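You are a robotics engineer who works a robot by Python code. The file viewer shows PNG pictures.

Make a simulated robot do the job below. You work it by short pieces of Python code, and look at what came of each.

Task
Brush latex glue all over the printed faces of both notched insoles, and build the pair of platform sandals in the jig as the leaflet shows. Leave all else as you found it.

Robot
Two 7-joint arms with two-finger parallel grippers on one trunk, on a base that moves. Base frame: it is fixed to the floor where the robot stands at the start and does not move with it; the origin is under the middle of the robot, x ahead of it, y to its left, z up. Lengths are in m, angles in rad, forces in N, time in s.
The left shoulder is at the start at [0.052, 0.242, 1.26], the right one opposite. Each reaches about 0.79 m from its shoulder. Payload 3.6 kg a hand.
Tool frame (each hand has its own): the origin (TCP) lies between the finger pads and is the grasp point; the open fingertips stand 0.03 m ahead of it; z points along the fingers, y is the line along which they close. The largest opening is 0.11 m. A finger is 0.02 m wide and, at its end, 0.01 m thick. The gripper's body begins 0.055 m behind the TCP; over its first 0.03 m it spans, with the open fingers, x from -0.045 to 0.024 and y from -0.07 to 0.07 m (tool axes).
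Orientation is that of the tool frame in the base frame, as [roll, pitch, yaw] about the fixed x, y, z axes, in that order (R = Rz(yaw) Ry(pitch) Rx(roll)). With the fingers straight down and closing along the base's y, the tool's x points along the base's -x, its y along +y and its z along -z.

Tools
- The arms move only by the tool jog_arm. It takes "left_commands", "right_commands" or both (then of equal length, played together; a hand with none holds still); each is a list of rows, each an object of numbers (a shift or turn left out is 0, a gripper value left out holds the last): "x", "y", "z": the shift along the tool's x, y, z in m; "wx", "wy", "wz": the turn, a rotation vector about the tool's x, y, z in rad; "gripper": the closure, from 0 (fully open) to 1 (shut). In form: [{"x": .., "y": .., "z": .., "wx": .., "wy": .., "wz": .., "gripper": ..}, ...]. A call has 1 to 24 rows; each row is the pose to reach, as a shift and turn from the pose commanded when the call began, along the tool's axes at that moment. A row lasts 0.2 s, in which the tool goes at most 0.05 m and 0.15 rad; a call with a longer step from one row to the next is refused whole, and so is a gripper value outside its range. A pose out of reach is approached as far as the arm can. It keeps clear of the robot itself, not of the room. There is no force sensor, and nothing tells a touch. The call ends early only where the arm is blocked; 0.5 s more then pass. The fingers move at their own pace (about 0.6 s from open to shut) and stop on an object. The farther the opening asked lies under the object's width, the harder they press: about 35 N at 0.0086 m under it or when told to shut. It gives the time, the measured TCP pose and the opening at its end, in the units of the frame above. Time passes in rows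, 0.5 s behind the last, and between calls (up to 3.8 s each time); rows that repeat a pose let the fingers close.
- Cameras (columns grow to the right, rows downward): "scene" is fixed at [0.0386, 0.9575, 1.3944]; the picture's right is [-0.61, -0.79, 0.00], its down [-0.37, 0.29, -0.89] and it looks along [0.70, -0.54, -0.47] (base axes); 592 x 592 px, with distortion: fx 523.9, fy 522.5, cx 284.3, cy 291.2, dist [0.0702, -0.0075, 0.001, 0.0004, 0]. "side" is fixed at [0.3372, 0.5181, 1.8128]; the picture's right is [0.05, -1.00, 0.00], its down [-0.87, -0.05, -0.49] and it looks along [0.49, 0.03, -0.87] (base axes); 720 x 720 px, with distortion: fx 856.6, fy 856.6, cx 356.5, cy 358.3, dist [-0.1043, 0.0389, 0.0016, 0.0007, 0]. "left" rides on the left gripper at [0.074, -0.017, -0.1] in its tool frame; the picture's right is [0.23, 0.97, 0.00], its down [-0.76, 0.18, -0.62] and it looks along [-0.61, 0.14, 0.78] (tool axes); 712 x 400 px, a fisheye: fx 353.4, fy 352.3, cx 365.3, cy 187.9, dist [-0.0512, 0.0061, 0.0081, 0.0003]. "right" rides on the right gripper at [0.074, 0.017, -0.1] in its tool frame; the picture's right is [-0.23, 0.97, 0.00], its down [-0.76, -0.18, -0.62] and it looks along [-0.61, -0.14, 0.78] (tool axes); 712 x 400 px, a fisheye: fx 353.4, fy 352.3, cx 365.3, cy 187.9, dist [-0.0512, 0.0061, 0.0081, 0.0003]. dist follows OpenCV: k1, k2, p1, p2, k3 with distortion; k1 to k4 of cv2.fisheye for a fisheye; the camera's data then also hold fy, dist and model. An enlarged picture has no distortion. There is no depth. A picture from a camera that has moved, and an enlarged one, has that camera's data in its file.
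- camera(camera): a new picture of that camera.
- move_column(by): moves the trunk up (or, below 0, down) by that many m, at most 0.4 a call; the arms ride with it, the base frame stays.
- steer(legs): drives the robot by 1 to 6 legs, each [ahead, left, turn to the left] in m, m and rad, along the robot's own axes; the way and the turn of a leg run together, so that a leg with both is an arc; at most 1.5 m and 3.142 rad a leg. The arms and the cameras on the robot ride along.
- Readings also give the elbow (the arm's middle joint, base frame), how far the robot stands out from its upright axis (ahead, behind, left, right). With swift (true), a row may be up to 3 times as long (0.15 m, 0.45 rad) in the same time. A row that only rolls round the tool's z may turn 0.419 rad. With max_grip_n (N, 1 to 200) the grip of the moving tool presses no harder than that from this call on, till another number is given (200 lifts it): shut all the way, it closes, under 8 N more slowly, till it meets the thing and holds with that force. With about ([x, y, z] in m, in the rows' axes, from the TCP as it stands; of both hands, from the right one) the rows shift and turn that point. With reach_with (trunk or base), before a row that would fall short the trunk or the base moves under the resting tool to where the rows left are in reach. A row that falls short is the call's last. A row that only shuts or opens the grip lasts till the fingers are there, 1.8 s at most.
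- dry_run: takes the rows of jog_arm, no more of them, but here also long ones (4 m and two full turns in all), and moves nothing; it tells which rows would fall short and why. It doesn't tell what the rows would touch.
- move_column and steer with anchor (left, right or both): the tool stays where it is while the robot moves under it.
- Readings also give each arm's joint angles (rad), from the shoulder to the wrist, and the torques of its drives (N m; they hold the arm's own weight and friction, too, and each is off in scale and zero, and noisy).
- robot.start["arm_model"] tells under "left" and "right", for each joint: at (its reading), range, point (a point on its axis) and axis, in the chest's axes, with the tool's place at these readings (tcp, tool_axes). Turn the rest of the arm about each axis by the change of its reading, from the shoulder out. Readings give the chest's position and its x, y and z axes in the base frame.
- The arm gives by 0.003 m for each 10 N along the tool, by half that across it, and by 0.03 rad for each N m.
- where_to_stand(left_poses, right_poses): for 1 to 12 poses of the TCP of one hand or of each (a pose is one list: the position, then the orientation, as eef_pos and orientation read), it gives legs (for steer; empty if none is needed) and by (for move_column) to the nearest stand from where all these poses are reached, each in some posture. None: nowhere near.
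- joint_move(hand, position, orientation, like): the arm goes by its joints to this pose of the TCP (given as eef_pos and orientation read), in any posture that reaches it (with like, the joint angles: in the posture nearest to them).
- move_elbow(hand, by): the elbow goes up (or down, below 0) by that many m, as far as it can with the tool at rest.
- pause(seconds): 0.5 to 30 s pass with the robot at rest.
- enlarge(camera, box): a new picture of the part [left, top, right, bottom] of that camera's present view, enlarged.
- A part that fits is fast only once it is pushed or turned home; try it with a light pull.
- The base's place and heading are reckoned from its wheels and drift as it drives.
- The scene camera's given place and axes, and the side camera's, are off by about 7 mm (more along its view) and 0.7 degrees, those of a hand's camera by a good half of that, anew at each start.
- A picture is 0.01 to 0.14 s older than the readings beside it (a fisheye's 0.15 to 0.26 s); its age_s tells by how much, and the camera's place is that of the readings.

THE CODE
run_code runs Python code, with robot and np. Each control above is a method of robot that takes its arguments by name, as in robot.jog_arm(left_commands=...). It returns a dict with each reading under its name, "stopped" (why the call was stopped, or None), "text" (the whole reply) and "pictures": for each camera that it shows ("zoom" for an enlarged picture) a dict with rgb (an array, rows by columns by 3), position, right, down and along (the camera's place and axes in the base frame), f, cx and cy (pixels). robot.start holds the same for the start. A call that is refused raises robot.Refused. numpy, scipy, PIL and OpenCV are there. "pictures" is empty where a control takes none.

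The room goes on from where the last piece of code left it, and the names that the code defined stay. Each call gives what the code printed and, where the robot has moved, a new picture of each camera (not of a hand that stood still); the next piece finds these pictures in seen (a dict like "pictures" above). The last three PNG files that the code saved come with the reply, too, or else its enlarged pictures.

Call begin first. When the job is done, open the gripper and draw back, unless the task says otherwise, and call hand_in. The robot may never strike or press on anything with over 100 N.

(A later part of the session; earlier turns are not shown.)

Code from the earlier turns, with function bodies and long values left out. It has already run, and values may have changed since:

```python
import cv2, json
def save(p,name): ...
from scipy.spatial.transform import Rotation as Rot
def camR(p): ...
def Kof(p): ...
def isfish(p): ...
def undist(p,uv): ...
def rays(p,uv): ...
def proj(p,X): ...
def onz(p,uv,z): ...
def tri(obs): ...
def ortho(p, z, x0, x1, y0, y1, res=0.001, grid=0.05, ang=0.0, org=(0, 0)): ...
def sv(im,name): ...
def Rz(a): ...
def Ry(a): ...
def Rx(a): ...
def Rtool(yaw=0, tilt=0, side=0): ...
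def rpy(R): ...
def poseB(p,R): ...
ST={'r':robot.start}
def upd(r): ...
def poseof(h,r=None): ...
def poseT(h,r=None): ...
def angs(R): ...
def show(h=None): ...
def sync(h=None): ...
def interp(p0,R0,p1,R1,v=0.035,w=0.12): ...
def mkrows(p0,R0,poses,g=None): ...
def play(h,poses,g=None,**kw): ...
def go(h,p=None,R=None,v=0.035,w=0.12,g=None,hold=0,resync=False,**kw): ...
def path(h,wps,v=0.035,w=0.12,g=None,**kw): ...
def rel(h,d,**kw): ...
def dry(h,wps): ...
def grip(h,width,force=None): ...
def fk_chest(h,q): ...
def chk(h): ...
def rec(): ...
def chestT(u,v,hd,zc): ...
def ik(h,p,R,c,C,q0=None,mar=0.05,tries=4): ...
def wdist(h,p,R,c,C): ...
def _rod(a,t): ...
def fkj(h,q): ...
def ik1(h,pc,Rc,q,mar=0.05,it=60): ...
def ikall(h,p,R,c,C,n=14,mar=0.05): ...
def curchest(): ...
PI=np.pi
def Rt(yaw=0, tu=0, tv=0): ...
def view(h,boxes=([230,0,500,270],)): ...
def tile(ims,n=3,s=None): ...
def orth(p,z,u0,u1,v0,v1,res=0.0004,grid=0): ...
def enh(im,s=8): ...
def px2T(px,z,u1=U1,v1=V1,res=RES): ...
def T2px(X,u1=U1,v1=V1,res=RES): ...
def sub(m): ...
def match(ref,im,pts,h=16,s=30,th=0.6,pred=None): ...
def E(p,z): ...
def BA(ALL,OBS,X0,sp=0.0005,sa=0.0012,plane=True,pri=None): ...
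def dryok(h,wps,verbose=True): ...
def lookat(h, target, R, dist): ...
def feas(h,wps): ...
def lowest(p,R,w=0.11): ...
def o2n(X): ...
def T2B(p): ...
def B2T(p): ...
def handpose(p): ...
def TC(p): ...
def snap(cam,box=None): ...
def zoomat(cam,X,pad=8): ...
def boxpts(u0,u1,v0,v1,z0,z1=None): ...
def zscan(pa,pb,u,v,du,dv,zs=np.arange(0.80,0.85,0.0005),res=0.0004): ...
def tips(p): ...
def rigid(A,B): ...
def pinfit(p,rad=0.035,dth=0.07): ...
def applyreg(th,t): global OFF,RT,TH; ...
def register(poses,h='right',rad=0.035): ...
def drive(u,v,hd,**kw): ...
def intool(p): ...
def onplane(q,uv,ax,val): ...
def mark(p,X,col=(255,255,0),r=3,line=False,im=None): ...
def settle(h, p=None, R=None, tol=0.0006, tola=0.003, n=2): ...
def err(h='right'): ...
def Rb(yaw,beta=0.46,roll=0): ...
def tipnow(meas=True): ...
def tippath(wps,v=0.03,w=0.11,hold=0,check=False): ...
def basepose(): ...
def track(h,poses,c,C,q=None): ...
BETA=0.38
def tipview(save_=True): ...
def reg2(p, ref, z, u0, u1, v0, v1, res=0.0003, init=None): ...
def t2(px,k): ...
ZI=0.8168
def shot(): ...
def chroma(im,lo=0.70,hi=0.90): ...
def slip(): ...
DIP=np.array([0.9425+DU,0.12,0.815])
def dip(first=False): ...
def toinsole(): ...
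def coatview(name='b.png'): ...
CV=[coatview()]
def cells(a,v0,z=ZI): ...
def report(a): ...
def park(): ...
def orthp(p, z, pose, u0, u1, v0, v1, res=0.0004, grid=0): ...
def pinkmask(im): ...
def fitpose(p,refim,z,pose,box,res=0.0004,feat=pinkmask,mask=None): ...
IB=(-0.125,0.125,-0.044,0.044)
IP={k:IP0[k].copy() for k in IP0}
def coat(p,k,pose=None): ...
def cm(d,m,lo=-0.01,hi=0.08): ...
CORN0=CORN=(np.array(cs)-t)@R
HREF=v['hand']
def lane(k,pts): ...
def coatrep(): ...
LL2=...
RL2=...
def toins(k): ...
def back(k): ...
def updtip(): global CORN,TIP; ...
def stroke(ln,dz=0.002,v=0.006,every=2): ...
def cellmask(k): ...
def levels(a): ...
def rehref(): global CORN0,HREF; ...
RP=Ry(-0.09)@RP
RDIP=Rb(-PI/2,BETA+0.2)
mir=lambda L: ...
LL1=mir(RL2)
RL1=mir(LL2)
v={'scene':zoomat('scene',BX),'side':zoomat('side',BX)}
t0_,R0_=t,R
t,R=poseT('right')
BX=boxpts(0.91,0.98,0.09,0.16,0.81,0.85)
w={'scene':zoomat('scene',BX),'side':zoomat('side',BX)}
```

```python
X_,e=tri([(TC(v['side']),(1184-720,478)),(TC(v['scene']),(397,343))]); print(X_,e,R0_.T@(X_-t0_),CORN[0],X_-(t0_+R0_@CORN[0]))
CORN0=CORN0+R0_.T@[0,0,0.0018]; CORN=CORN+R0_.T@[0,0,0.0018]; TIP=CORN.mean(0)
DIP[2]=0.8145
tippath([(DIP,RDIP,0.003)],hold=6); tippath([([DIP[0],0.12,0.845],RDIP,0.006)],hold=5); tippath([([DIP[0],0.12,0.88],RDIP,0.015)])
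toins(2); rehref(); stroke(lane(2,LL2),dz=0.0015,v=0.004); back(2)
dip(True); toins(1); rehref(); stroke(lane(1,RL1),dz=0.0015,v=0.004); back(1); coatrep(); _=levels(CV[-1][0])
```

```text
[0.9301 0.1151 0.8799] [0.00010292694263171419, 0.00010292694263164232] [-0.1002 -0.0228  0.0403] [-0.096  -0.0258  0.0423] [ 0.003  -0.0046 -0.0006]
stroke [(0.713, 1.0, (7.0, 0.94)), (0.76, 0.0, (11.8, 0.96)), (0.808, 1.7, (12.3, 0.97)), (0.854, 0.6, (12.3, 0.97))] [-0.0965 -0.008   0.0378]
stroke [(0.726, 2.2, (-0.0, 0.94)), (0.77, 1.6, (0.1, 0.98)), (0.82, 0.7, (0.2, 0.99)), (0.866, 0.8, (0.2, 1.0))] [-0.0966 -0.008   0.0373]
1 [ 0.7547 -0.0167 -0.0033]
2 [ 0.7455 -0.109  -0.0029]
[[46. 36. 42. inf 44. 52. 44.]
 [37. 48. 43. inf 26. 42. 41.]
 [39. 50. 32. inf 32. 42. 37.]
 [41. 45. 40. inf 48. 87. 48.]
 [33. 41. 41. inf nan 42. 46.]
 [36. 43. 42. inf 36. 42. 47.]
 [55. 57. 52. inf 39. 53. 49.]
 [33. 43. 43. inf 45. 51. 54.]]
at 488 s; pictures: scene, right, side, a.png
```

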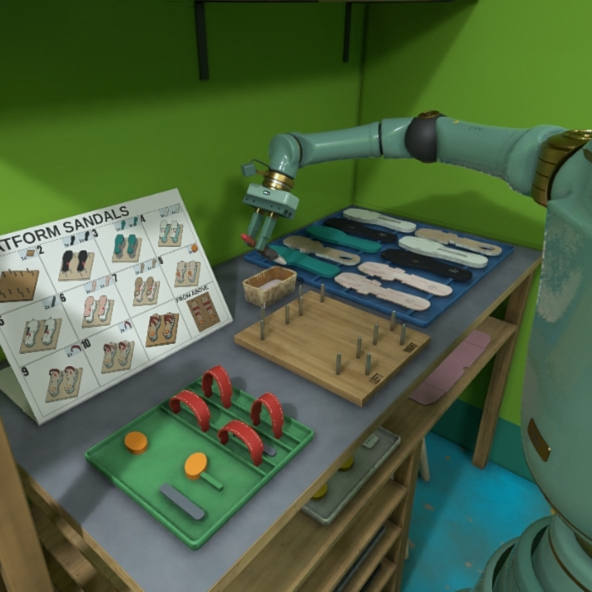

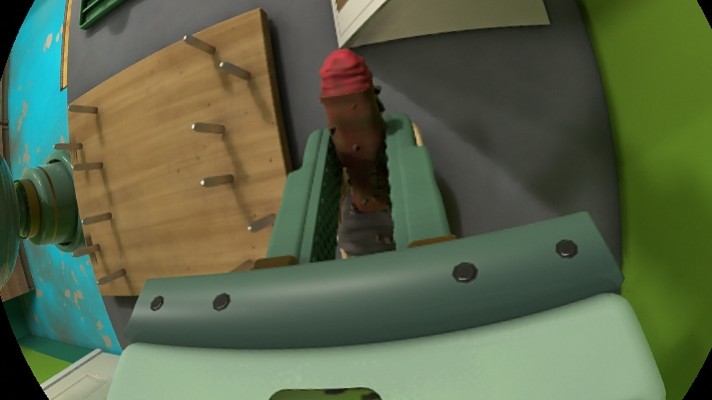

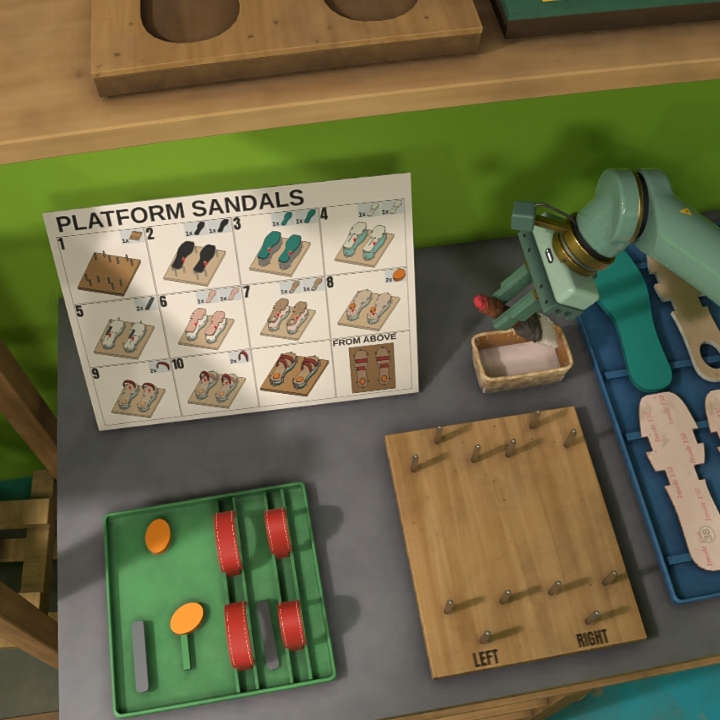

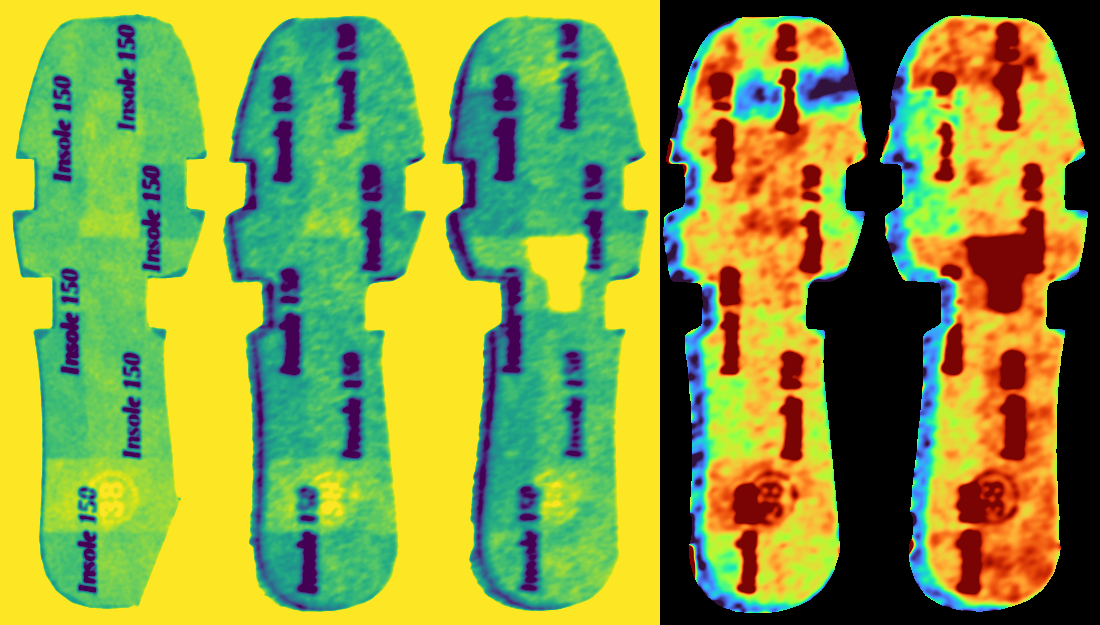

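```python
a=zoomat('scene',boxpts(0.70,0.81,-0.15,-0.07,ZI)); save(a,'a.png')
save(CV[-1][0],'b.png')
sv(np.hstack([orthp(CV[i][0],ZI,IP[2],*IB,res=0.0003) for i in(0,-3,-1)]+[orthp(CV[-1][0],ZI,IP[1],*IB,res=0.0003)]),'c.png')
```

```text
at 488 s; pictures: a.png, b.png, c.png
```

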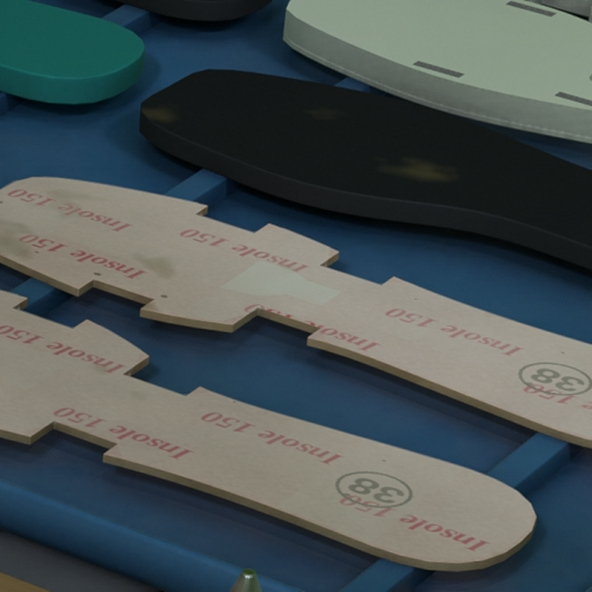

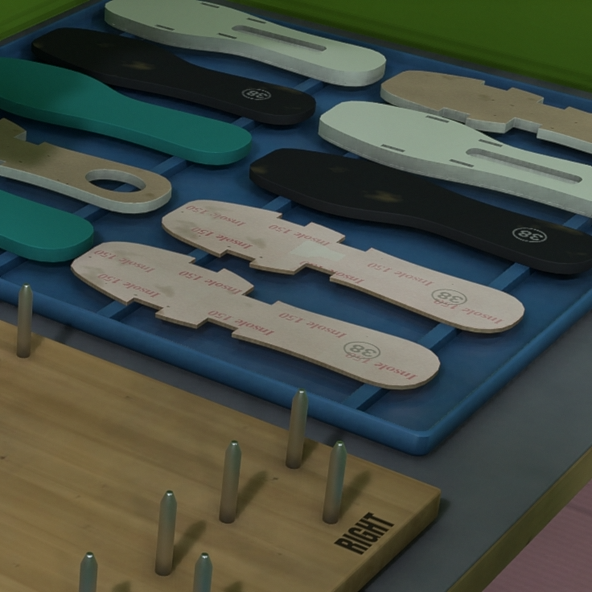

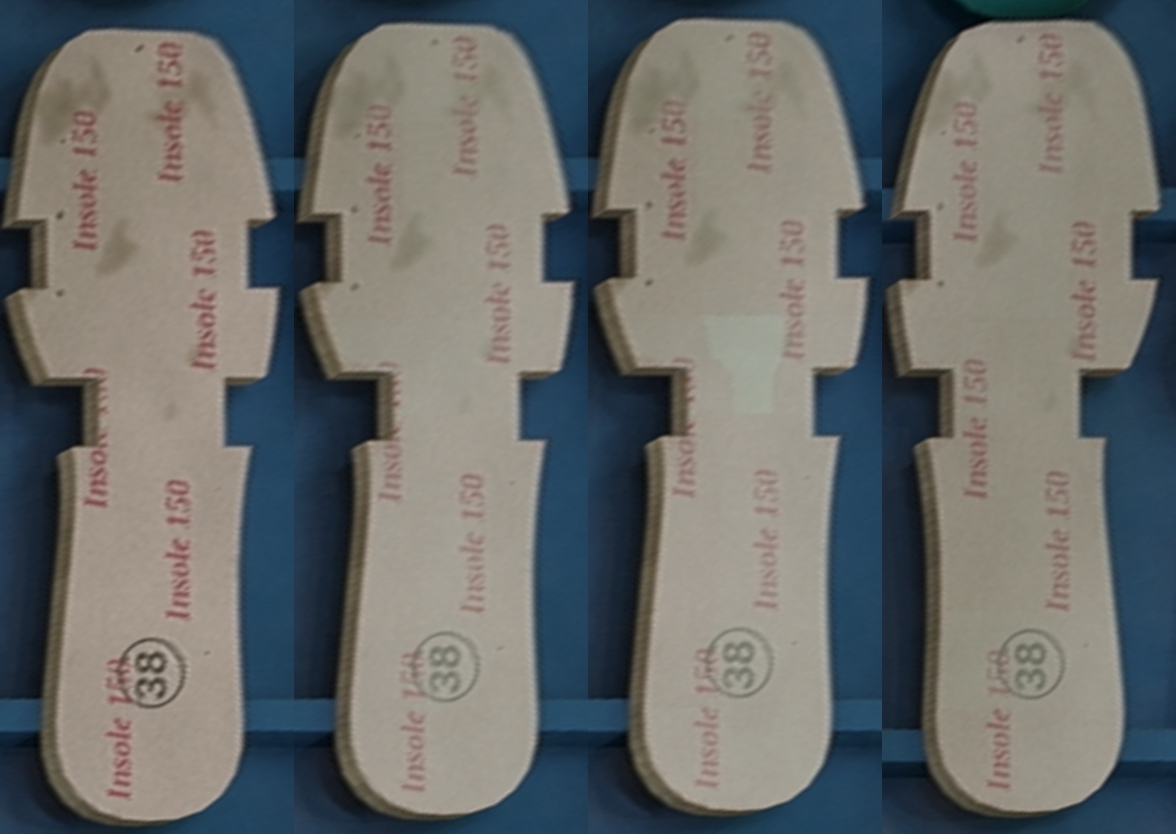

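```python
def level(R):
    d=R@(CORN[0]-CORN[1]); h=np.array([d[0],d[1],0]); ax=np.cross(d,h); ax/=np.linalg.norm(ax)+1e-12
    return Rot.from_rotvec(ax*np.arccos(h@d/np.linalg.norm(h)/np.linalg.norm(d))).as_matrix()@R
RC=level(Rb(-PI/2,0.95)); print(RC@(CORN[0]-CORN[1]),RC@(TIP-[0,0,0.0185]))
RDIP=Rb(-PI/2,0.75); DIP[1]=0.13
def dip():
    tippath([([DIP[0],DIP[1],0.875],RDIP),([DIP[0],DIP[1],0.84],RDIP,0.015),(DIP,RDIP,0.008)],hold=6,check=True)
    tippath([([DIP[0],DIP[1],0.845],RDIP,0.008)],hold=3)
    tippath([([DIP[0],DIP[1],0.875],RDIP,0.015)])
dip(); tippath([([0.88,0.02,0.87],RC),([0.79,-0.017,0.84],RC),([0.79,-0.017,ZI+0.012],RC,0.006)],check=True,hold=1); show('right')
v=tipview(False); t,R=poseT('right'); sv(tile([mark(v['scene'],t+CORN@R.T),mark(v['side'],t+CORN@R.T)],2),'a.png'); print(t+CORN@R.T)
```

```text
[-0.0355  0.0019  0.    ] [-0.0055 -0.041  -0.0897]
right p [0.7943 0.0084 0.9288] yaw/tilt/side [-1.5695 -0.9507  0.0306] w 0.0214 elbow [ 0.549 -0.168  1.197] q [ 1.3   1.82 -1.78  1.44 -0.59  1.26 -2.37] tau [ 1.86  6.54  5.44 -0.96  0.65  0.73 -0.01]
[[ 0.7717 -0.0164  0.8282]
 [ 0.8072 -0.0183  0.8283]]
at 496 s; pictures: scene, right, side, a.png
```

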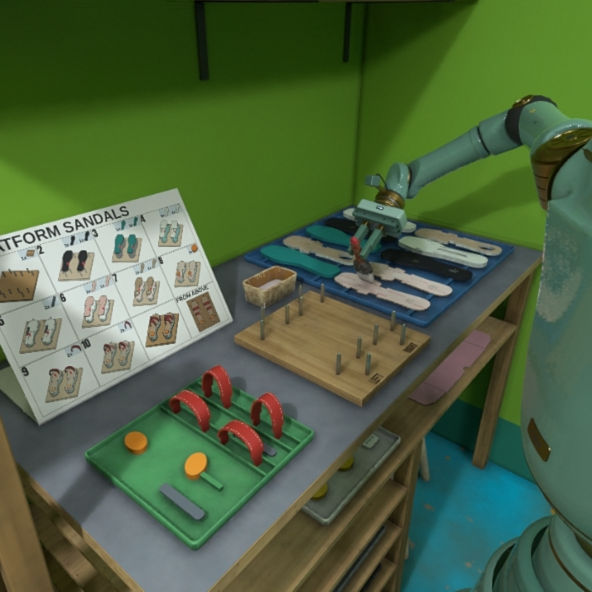

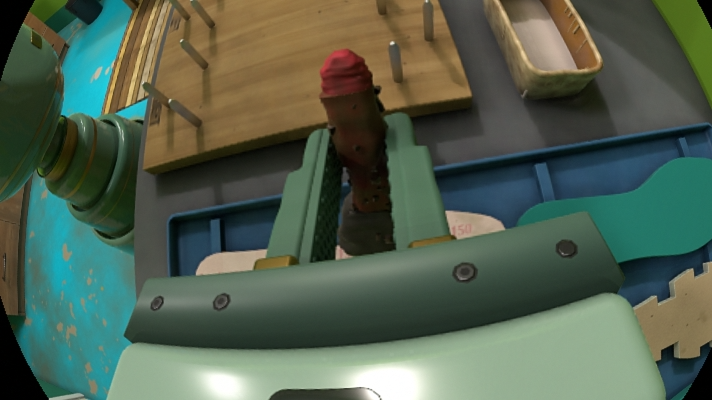

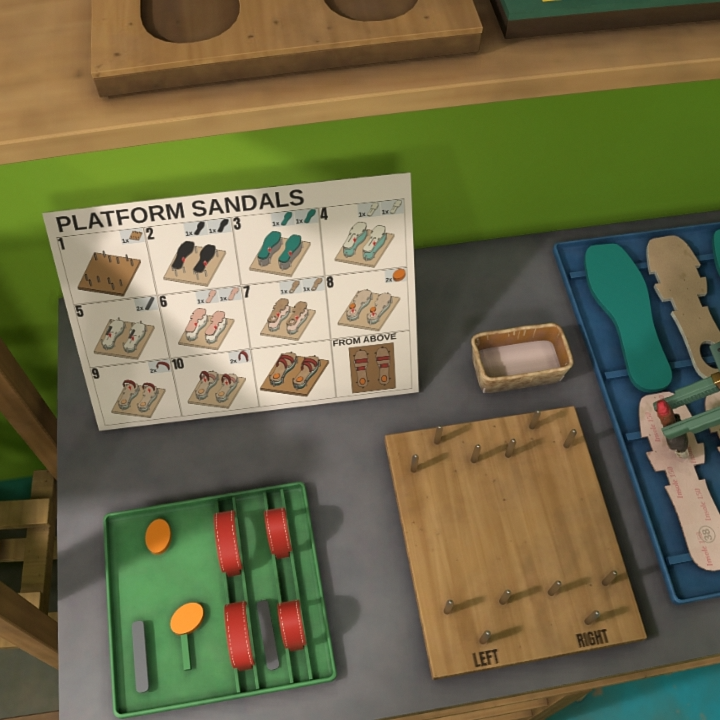

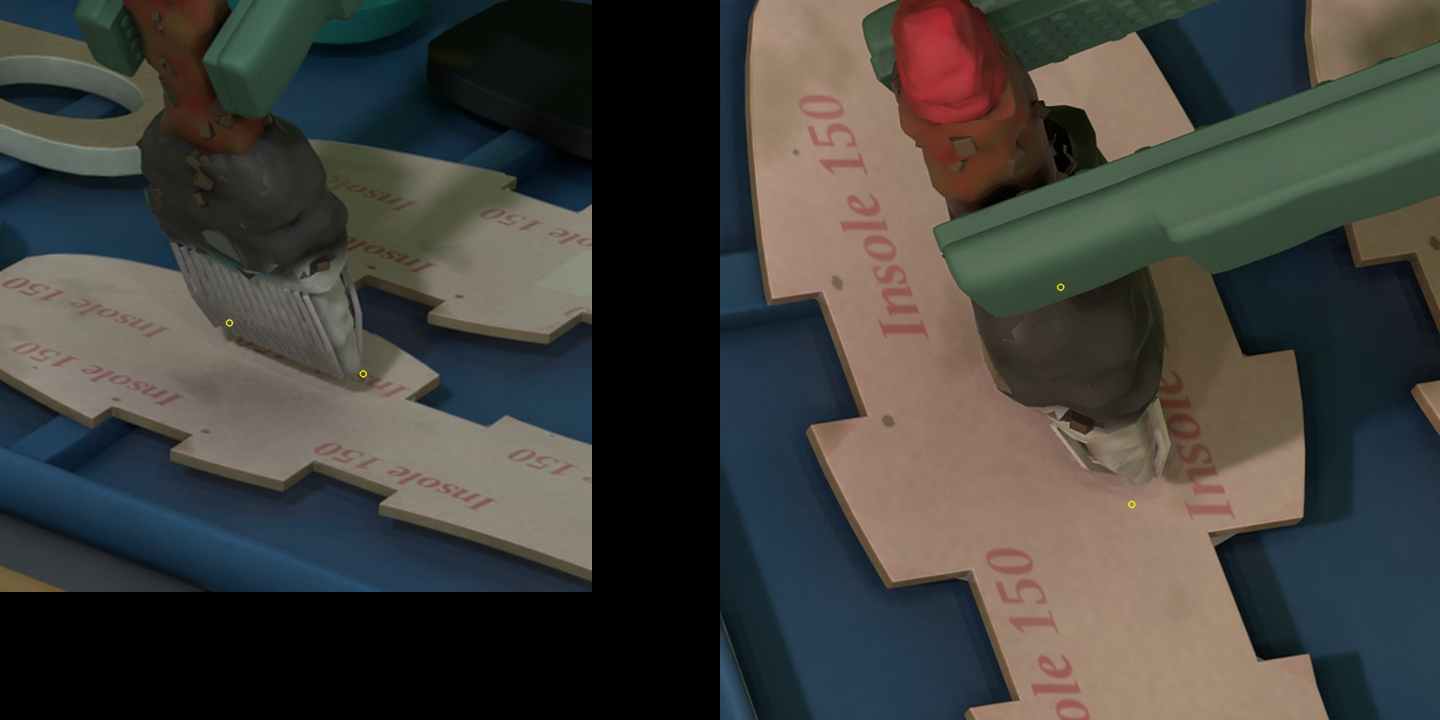

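```python
X_,e=tri([(TC(v['side']),(1146-720,482)),(TC(v['scene']),(352,376))]); d_=X_-(t+R@CORN[0]); print(X_,e,d_)
print('far corner',onplane(TC(v['scene']),(221,327),0,X_[0]+0.0355))
CORN=CORN+R.T@d_; CORN0=CORN.copy(); TIP=CORN.mean(0); HREF=v['hand']
def scrub(k,pts,dz=0.0005,v=0.008):
    ln=lane(k,pts); u0,v0=ln[0]; updtip()
    tippath([([u0,v0,ZI+0.018],RC,0.035),([u0,v0,ZI+0.006],RC,0.008)],check=True)
    tippath([([u0,v0,ZI+dz+0.001],RC,0.003)]+[([u_,v_,ZI+dz],RC,v) for u_,v_ in ln[1:]]); z_=tipnow()[2]; tau=np.round(ST['r']['right_joint torques'],1)
    tippath([([ln[-1][0],ln[-1][1],ZI+0.018],RC,0.008)])
    print('scrub',round((z_-ZI)*1000,1),tau,updtip(),TIP)
def park(): tippath([([0.88,0.02,0.87],RC),([DIP[0],DIP[1],0.875],RDIP)],hold=1)
scrub(1,[(0.044,0.0)]+[(0.044,0.016),(0.044,-0.016)]*3); park(); coatrep(); _=levels(CV[-1][0])
```

```text
[ 0.7767 -0.0219  0.8236] [0.0004894619549961545, 0.000489461954996146] [ 0.0051 -0.0055 -0.0046]
far corner [[ 0.8122 -0.0235  0.8235]]
scrub -0.6 [ 1.8  5.3  5.4 -1.2  0.7  0.6 -0.1] (0.0, 0.99) [-0.1037 -0.0031  0.0357]
1 [ 0.7547 -0.0168 -0.0032]
2 [ 0.7455 -0.109  -0.0031]
[[46. 36. 43. inf 46. 54. 46.]
 [38. 48. 43. inf 26. 43. 43.]
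 [40. 51. 32. inf 36. 43. 39.]
 [41. 44. 42. inf 48. 87. 48.]
 [35. 43. 42. inf nan 43. 45.]
 [35. 43. 44. inf 38. 43. 46.]
 [55. 59. 52. inf 36. 51. 48.]
 [36. 44. 44. inf 46. 51. 53.]]
at 506 s; pictures: scene, right, side, a.png
```

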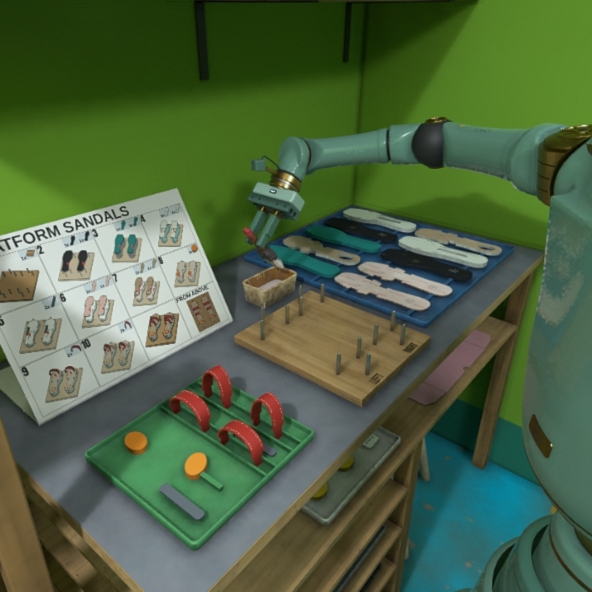

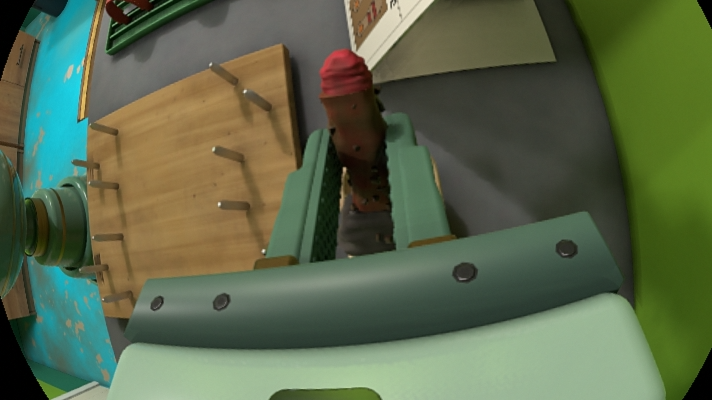

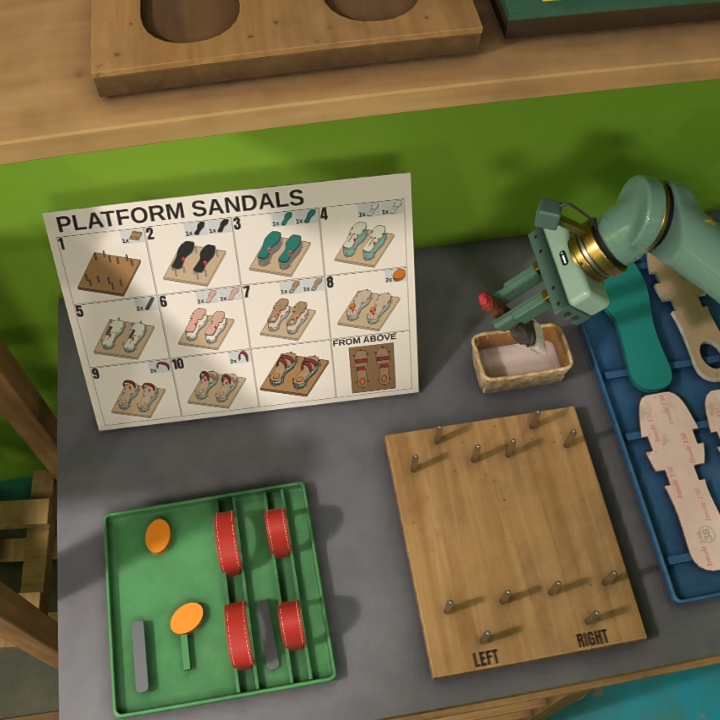

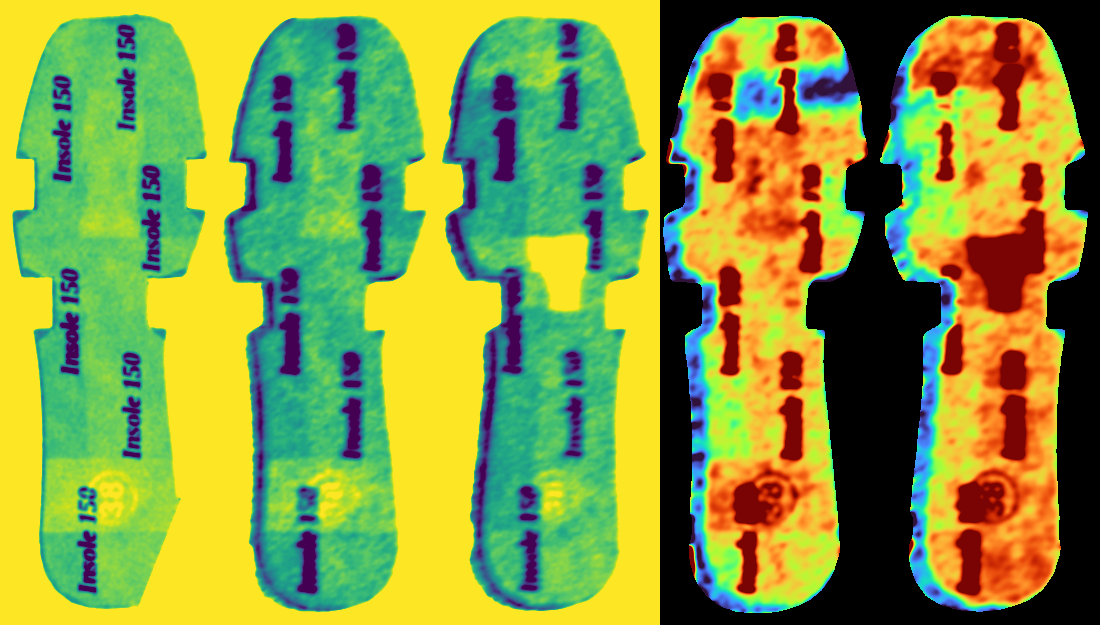

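```python
p=snap('right',[30,20,300,320]); A,B=pinfit(p,0.02,0.03)
DIP=np.array([0.9465,0.125,0.8135])
dip(); tippath([([0.88,0.02,0.87],RC),([0.80,-0.017,0.84],RC),([0.80,-0.017,ZI+0.006],RC,0.006)],check=True,hold=1)
ims=[]; BX=np.array([0.80,-0.017,ZI])+boxpts(-0.03,0.03,-0.02,0.02,-0.005,0.02)
for dz in (0.003,0.0005,-0.002):
    tippath([([0.80,-0.017,ZI+dz],RC,0.002)],hold=1); print(dz,tipnow(),np.round(ST['r']['right_joint torques'],2),slip()); ims.append(zoomat('scene',BX,2)['rgb'])
sv(tile(ims,3,0.85),'a.png')
```

```text
pins 10 dth 0.0046 shift at jig [-0.0026  0.0004] rms 0.00031
0.003 [ 0.8003 -0.0167  0.8191] [ 2.34  6.41  5.62 -0.61  0.68  0.61 -0.02] (-0.0, 0.1, 0.98)
0.0005 [ 0.8001 -0.0173  0.8159] [ 2.27  6.28  5.46 -0.82  0.63  0.59 -0.06] (-0.1, 0.1, 0.98)
-0.002 [ 0.7984 -0.0168  0.8145] [ 1.92  7.11  3.97 -0.64  0.21  0.4   0.04] (-0.1, 0.2, 0.98)
at 517 s; pictures: scene, right, side, a.png
```

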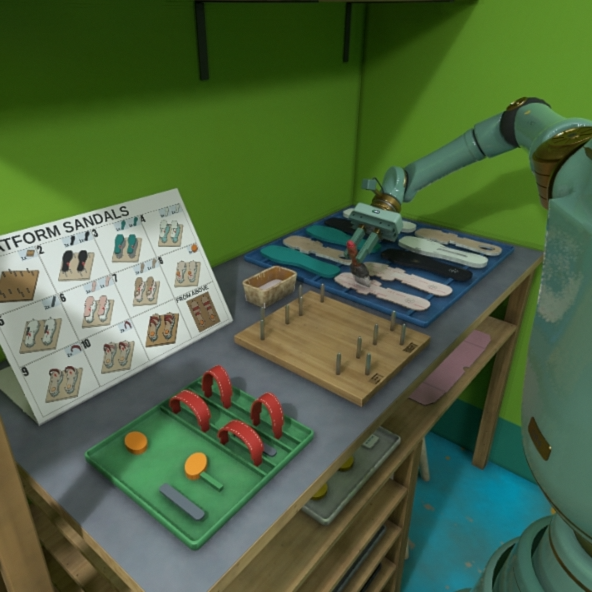

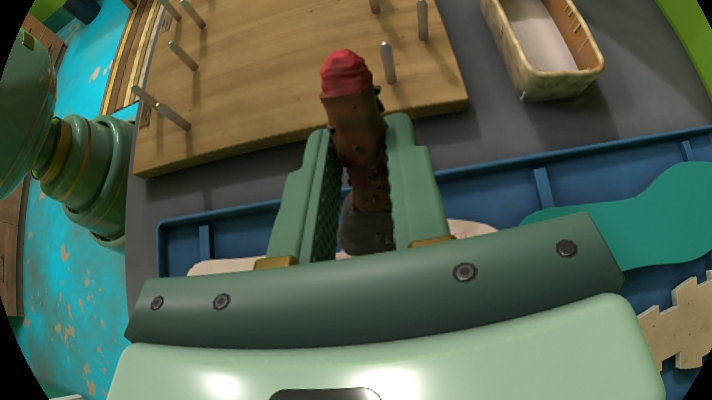

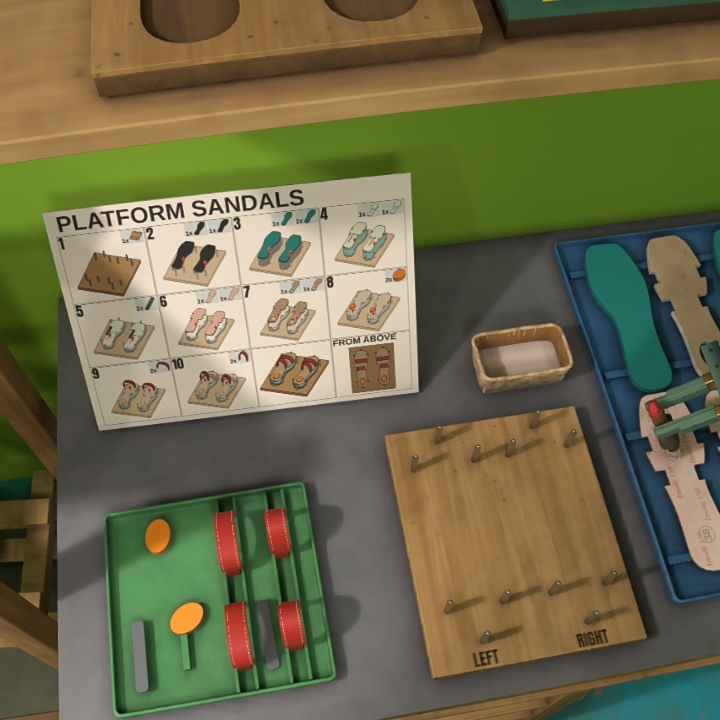

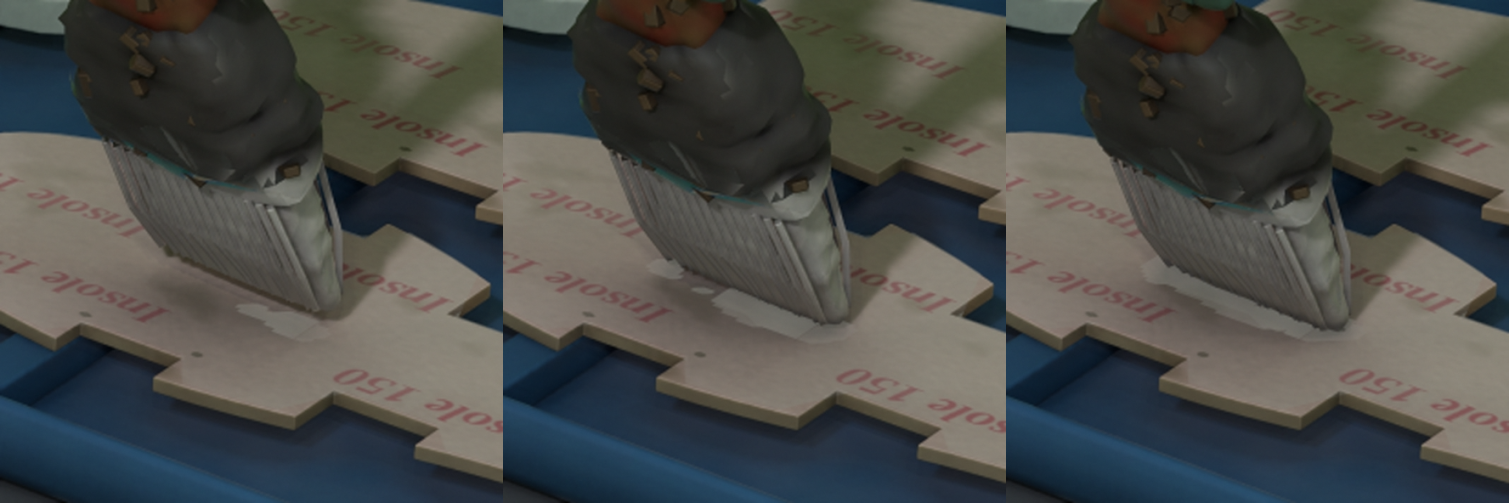

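```python
ln=lane(1,[(0.044,0.016),(0.044,-0.016)]*3)
tippath([([u_,v_,ZI-0.0025],RC,0.008) for u_,v_ in ln]); print(tipnow(),np.round(ST['r']['right_joint torques'],2),slip())
tippath([([ln[-1][0],ln[-1][1],ZI+0.018],RC,0.008)]); park(); coatrep(); _=levels(CV[-1][0])
```

```text
[ 0.7985 -0.0338  0.8144] [ 2.31  6.82  5.65 -0.68  0.55  0.62  0.02] (-0.7, 9.7, 0.94)
1 [ 0.7547 -0.0168 -0.0032]
2 [ 0.7455 -0.109  -0.0031]
[[45. 36. 43. inf 47. 52. 46.]
 [39. 48. 43. inf 27. 43. 43.]
 [90. 97. 32. inf 35. 41. 39.]
 [41. 52. 41. inf 50. 87. 49.]
 [33. 43. 43. inf nan 43. 45.]
 [36. 43. 43. inf 38. 43. 47.]
 [57. 58. 51. inf 37. 51. 48.]
 [35. 44. 44. inf 45. 52. 53.]]
at 525 s; pictures: scene, right, side, a.png
```

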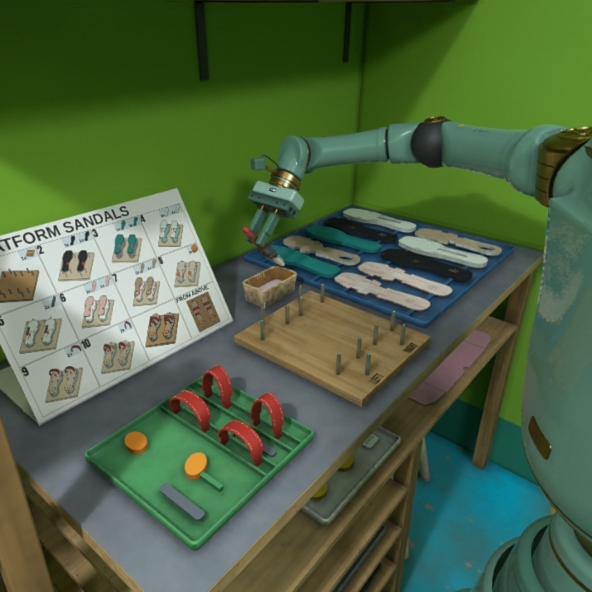

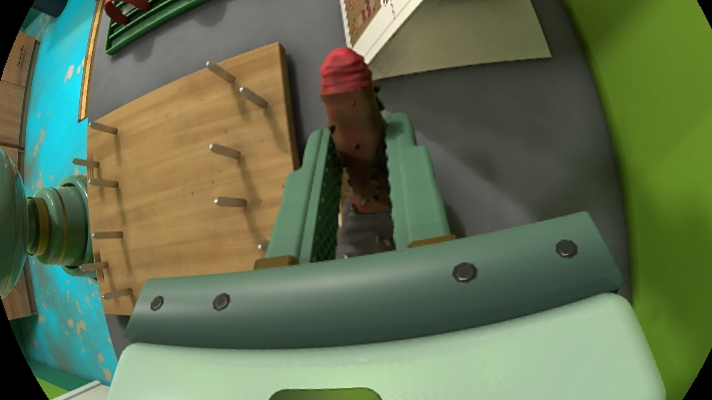

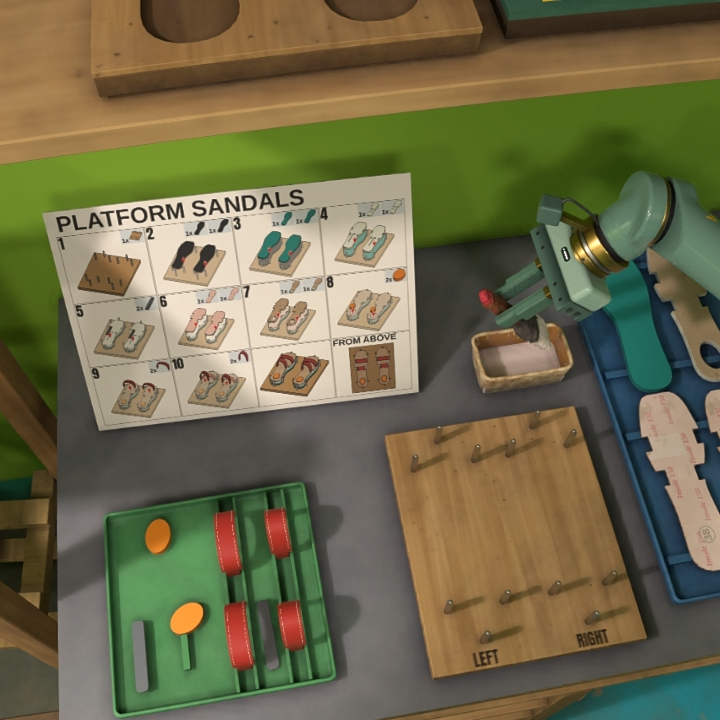

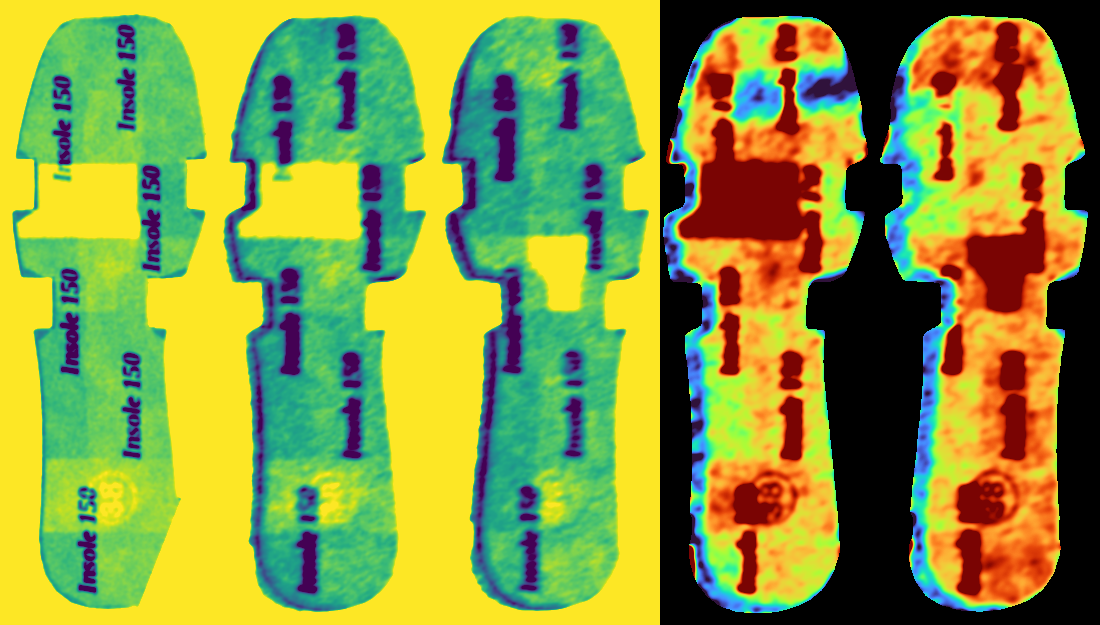

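```python
ROWU=[0.1036-0.0296*i for i in range(8)]
RNG={1:[(-0.024,0.014),(-0.028,0.018),(-0.028,0.018),(-0.024,0.018),(-0.019,0.016),(-0.021,0.016),(-0.022,0.016),(-0.02,0.012)]}
RNG[2]=[(-b-0.008,-a-0.008) for a,b in RNG[1]]
ALPHA=np.radians(71); DZ=-0.002
def setRC():
    global RC,RDIP
    d=TIP-[0,0,0.0185]; a=np.arctan2(d[2],-d[0]); RC=level(Rb(-PI/2,ALPHA-a)); RDIP=Rb(-PI/2,np.radians(54)-a)
def rows(k,idx,n=2,dz=None,v=0.008,side=None):
    dz=DZ if dz is None else dz
    for i in idx:
        a,b=RNG[k][i]; u_=ROWU[i]-(0.004 if i==0 else -0.004 if i==7 else 0)
        if side=='R': b=a+0.02
        if side=='L': a=b-0.02
        ln=lane(k,[(u_,(a+b)/2)]+[(u_,a),(u_,b)]*n+[(u_,a)]); u0,v0=ln[0]; updtip()
        tippath([([u0,v0,ZI+0.012],RC,0.035),([u0,v0,ZI+0.003],RC,0.005),([u0,v0,ZI+dz+0.0005],RC,0.002)]+[([a_,b_,ZI+dz],RC,v) for a_,b_ in ln[1:]],check=True)
        z_=tipnow()[2]; tau=np.round(ST['r']['right_joint torques'],1)
        tippath([([ln[-1][0],ln[-1][1],ZI+0.012],RC,0.008)])
        print('row',i,round((z_-ZI)*1000,1),tau,updtip())
def toins(k):
    setRC(); tippath([([0.88,0.02,0.87],RC),([0.83,-0.02,0.85],RC)]+([([0.80,-0.109,0.845],RC)] if k==2 else []),check=True); rehref()
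def back(k):
    p=tipnow(False); setRC(); tippath([([p[0],p[1],0.845],None,0.02),([0.83,-0.02,0.85],None),([0.88,0.02,0.87],None),([DIP[0],DIP[1],0.875],RDIP)],hold=1)
setRC(); dip(); toins(1); rows(1,[0,1]); rows(1,[2],side='R'); back(1)
dip(); toins(1); rows(1,[3,4]); back(1); coatrep(); _=levels(CV[-1][0]); print(TIP)
```

```text
row 0 -2.5 [ 4.1 11.7  3.8 -2.   0.8  0.8  0. ] (0.2, 0.98)
row 1 -2.6 [ 3.  11.8  4.  -1.8  0.8  0.9 -0. ] (2.5, 0.93)
row 2 -2.0 [ 2.  10.5  4.2 -1.5  0.4  0.7  0. ] (3.0, 0.84)
row 3 -3.0 [ 1.4 11.6  4.4 -1.5  0.5  1.   0. ] (5.7, 0.68)
row 4 -4.0 [-0.  11.3  3.2 -1.3  0.4  0.9 -0. ] (6.9, 0.57)
1 [ 0.7546 -0.0167 -0.0036]
2 [ 0.7455 -0.109  -0.0031]
[[101.  91. 102.  inf  46.  53.  45.]
 [ 92.  93.  99.  inf  26.  44.  43.]
 [ 92.  97.  43.  inf  37.  42.  40.]
 [ 41.  91.  53.  inf  52.  89.  48.]
 [ 35.  45.  51.  inf  nan  43.  45.]
 [ 35.  43.  42.  inf  39.  42.  48.]
 [ 56.  58.  51.  inf  38.  52.  48.]
 [ 34.  43.  45.  inf  47.  51.  53.]]
[-0.1042 -0.0031  0.0323]
at 583 s; pictures: scene, right, side, a.png
```

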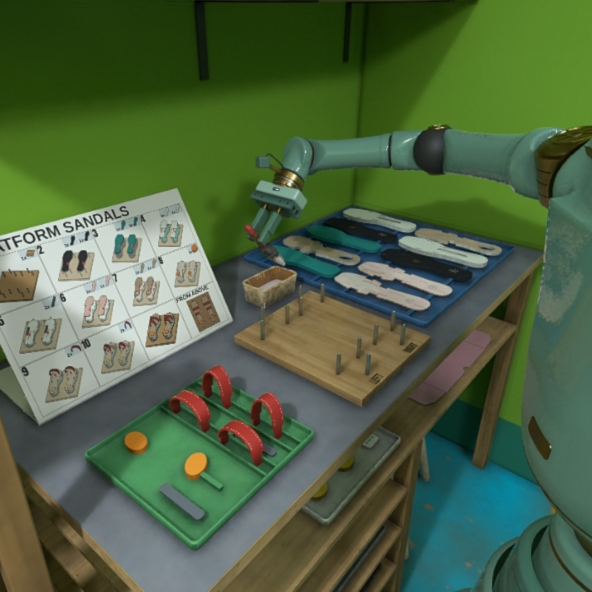

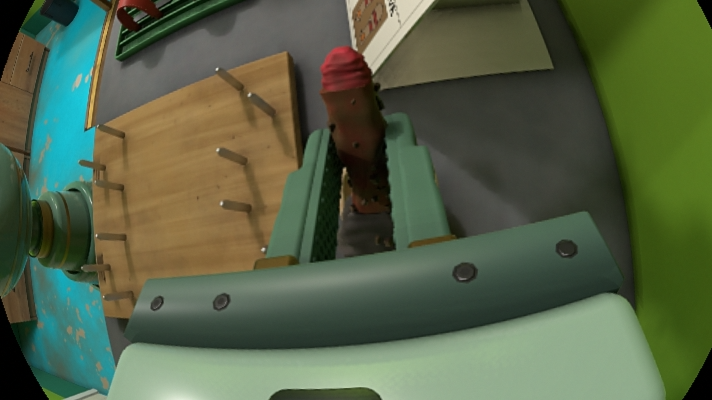

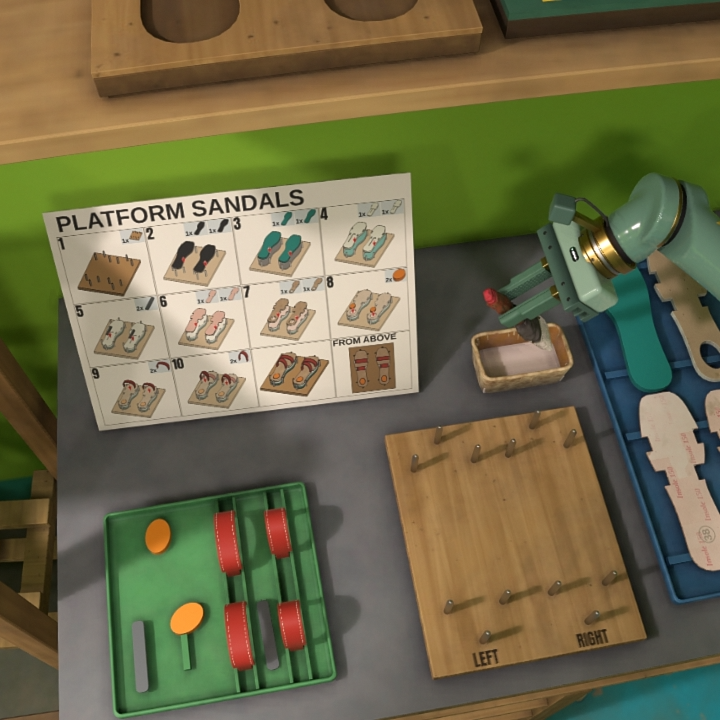

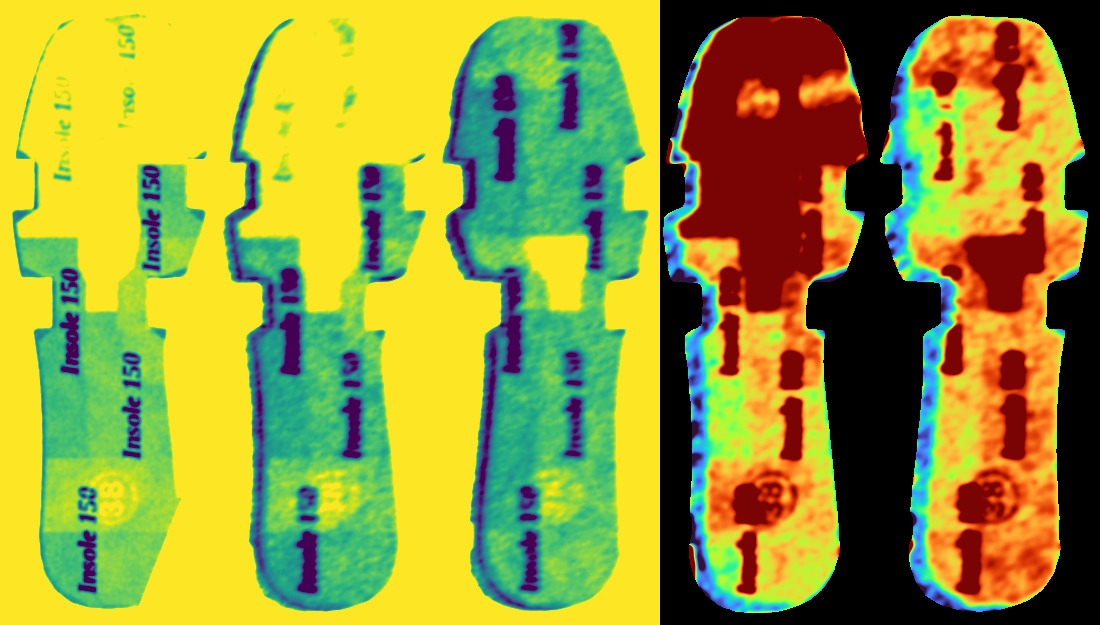

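```python
def capy():
    p=snap('right',[305,30,385,110]); f=p['rgb'].astype(np.float32); m=cv2.GaussianBlur(((f[:,:,0]>1.9*f[:,:,1])&(f[:,:,0]>1.5*f[:,:,2])&(f[:,:,0]>35)).astype(np.float32),(0,0),2)>0.5
    m[:,:240]=0; m[:,480:]=0; cols=np.where(m.any(0))[0]; top=np.sort(m.argmax(0)[cols])[:100].mean()
    return float(top*80/712)
def rehref():
    global CAP0,CORN0
    pass
CAP0=capy(); CORN0=CORN.copy(); print(CAP0)
def updtip():
    global CORN,TIP
    y=CAP0-capy(); a=y*0.0127; piv=np.array([0,0,0.0185])
    if -0.05<a<0.4: CORN=(CORN0-piv)@Ry(-a).T+piv; TIP=CORN.mean(0)
    return round(np.degrees(a),2)
b0=basepose(); drive(b0[0],b0[1]-0.09,None,anchor='right'); show(); print(updtip())
ALPHA=np.radians(77)
def run(k,pts,dz=-0.003,v=0.008):
    ln=lane(k,pts); u0,v0=ln[0]; updtip()
    tippath([([u0,v0,ZI+0.012],RC,0.035),([u0,v0,ZI+0.003],RC,0.005),([u0,v0,ZI+dz+0.001],RC,0.002)]+[([a_,b_,ZI+dz],RC,v) for a_,b_ in ln[1:]],check=True)
    z_=tipnow()[2]; tau=np.round(ST['r']['right_joint torques'],1)
    tippath([([ln[-1][0],ln[-1][1],ZI+0.012],RC,0.008)])
    print('run',round((z_-ZI)*1000,1),tau,updtip())
setRC(); dip(); toins(1); run(1,[(0.02,0.011),(-0.095,0.010),(0.02,0.011)]); back(1); coatrep(); _=levels(CV[-1][0])
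```

```text
19.2438202247191
left p [0.1509 0.7271 1.0697] yaw/tilt/side [0.9642 0.293  0.0025] w 0.1099 elbow [-0.079  0.532  1.398] q [ 0.54  2.43 -0.71  2.33  2.15 -0.83  0.77] tau [ 3.02  7.61  4.01 -3.42  0.13  0.18  0.03]
right p [0.9494 0.1706 0.9737] yaw/tilt/side [-1.5702 -0.814   0.0004] w 0.0213 elbow [ 0.693 -0.09   1.138] q [ 1.42  1.07 -1.34  0.98 -1.26  1.3  -1.62] tau [13.37  4.54  5.78  0.83  0.58  0.24 -0.04]
t 585.5 base [0.1928 0.1615] 0.6548664597519351 out [0.64, 0.306, 0.544, 0.618] chest [0.2346 0.1957 1.1867] pitch 0.14824236107017483 trunk [-0.301, 0.463]
-0.0
run -1.8 [ 4.  11.4  4.6 -0.1  0.6  0.8 -0.1] 0.07
1 [ 0.7546 -0.0167 -0.0024]
2 [ 0.7456 -0.1092 -0.0035]
[[102.  86.  93.  inf  46.  53.  49.]
 [ 88.  87.  92.  inf  27.  47.  50.]
 [ 88.  93.  39.  inf  37.  49.  51.]
 [ 39.  88.  49.  inf  55. 103.  64.]
 [ 48.  44.  51.  inf  nan  57.  59.]
 [ 98.  98.  45.  inf  52.  57.  63.]
 [101.  99.  58.  inf  49.  66.  62.]
 [ 44.  59.  52.  inf  59.  63.  65.]]
at 605 s; pictures: scene, left, side, a.png
```

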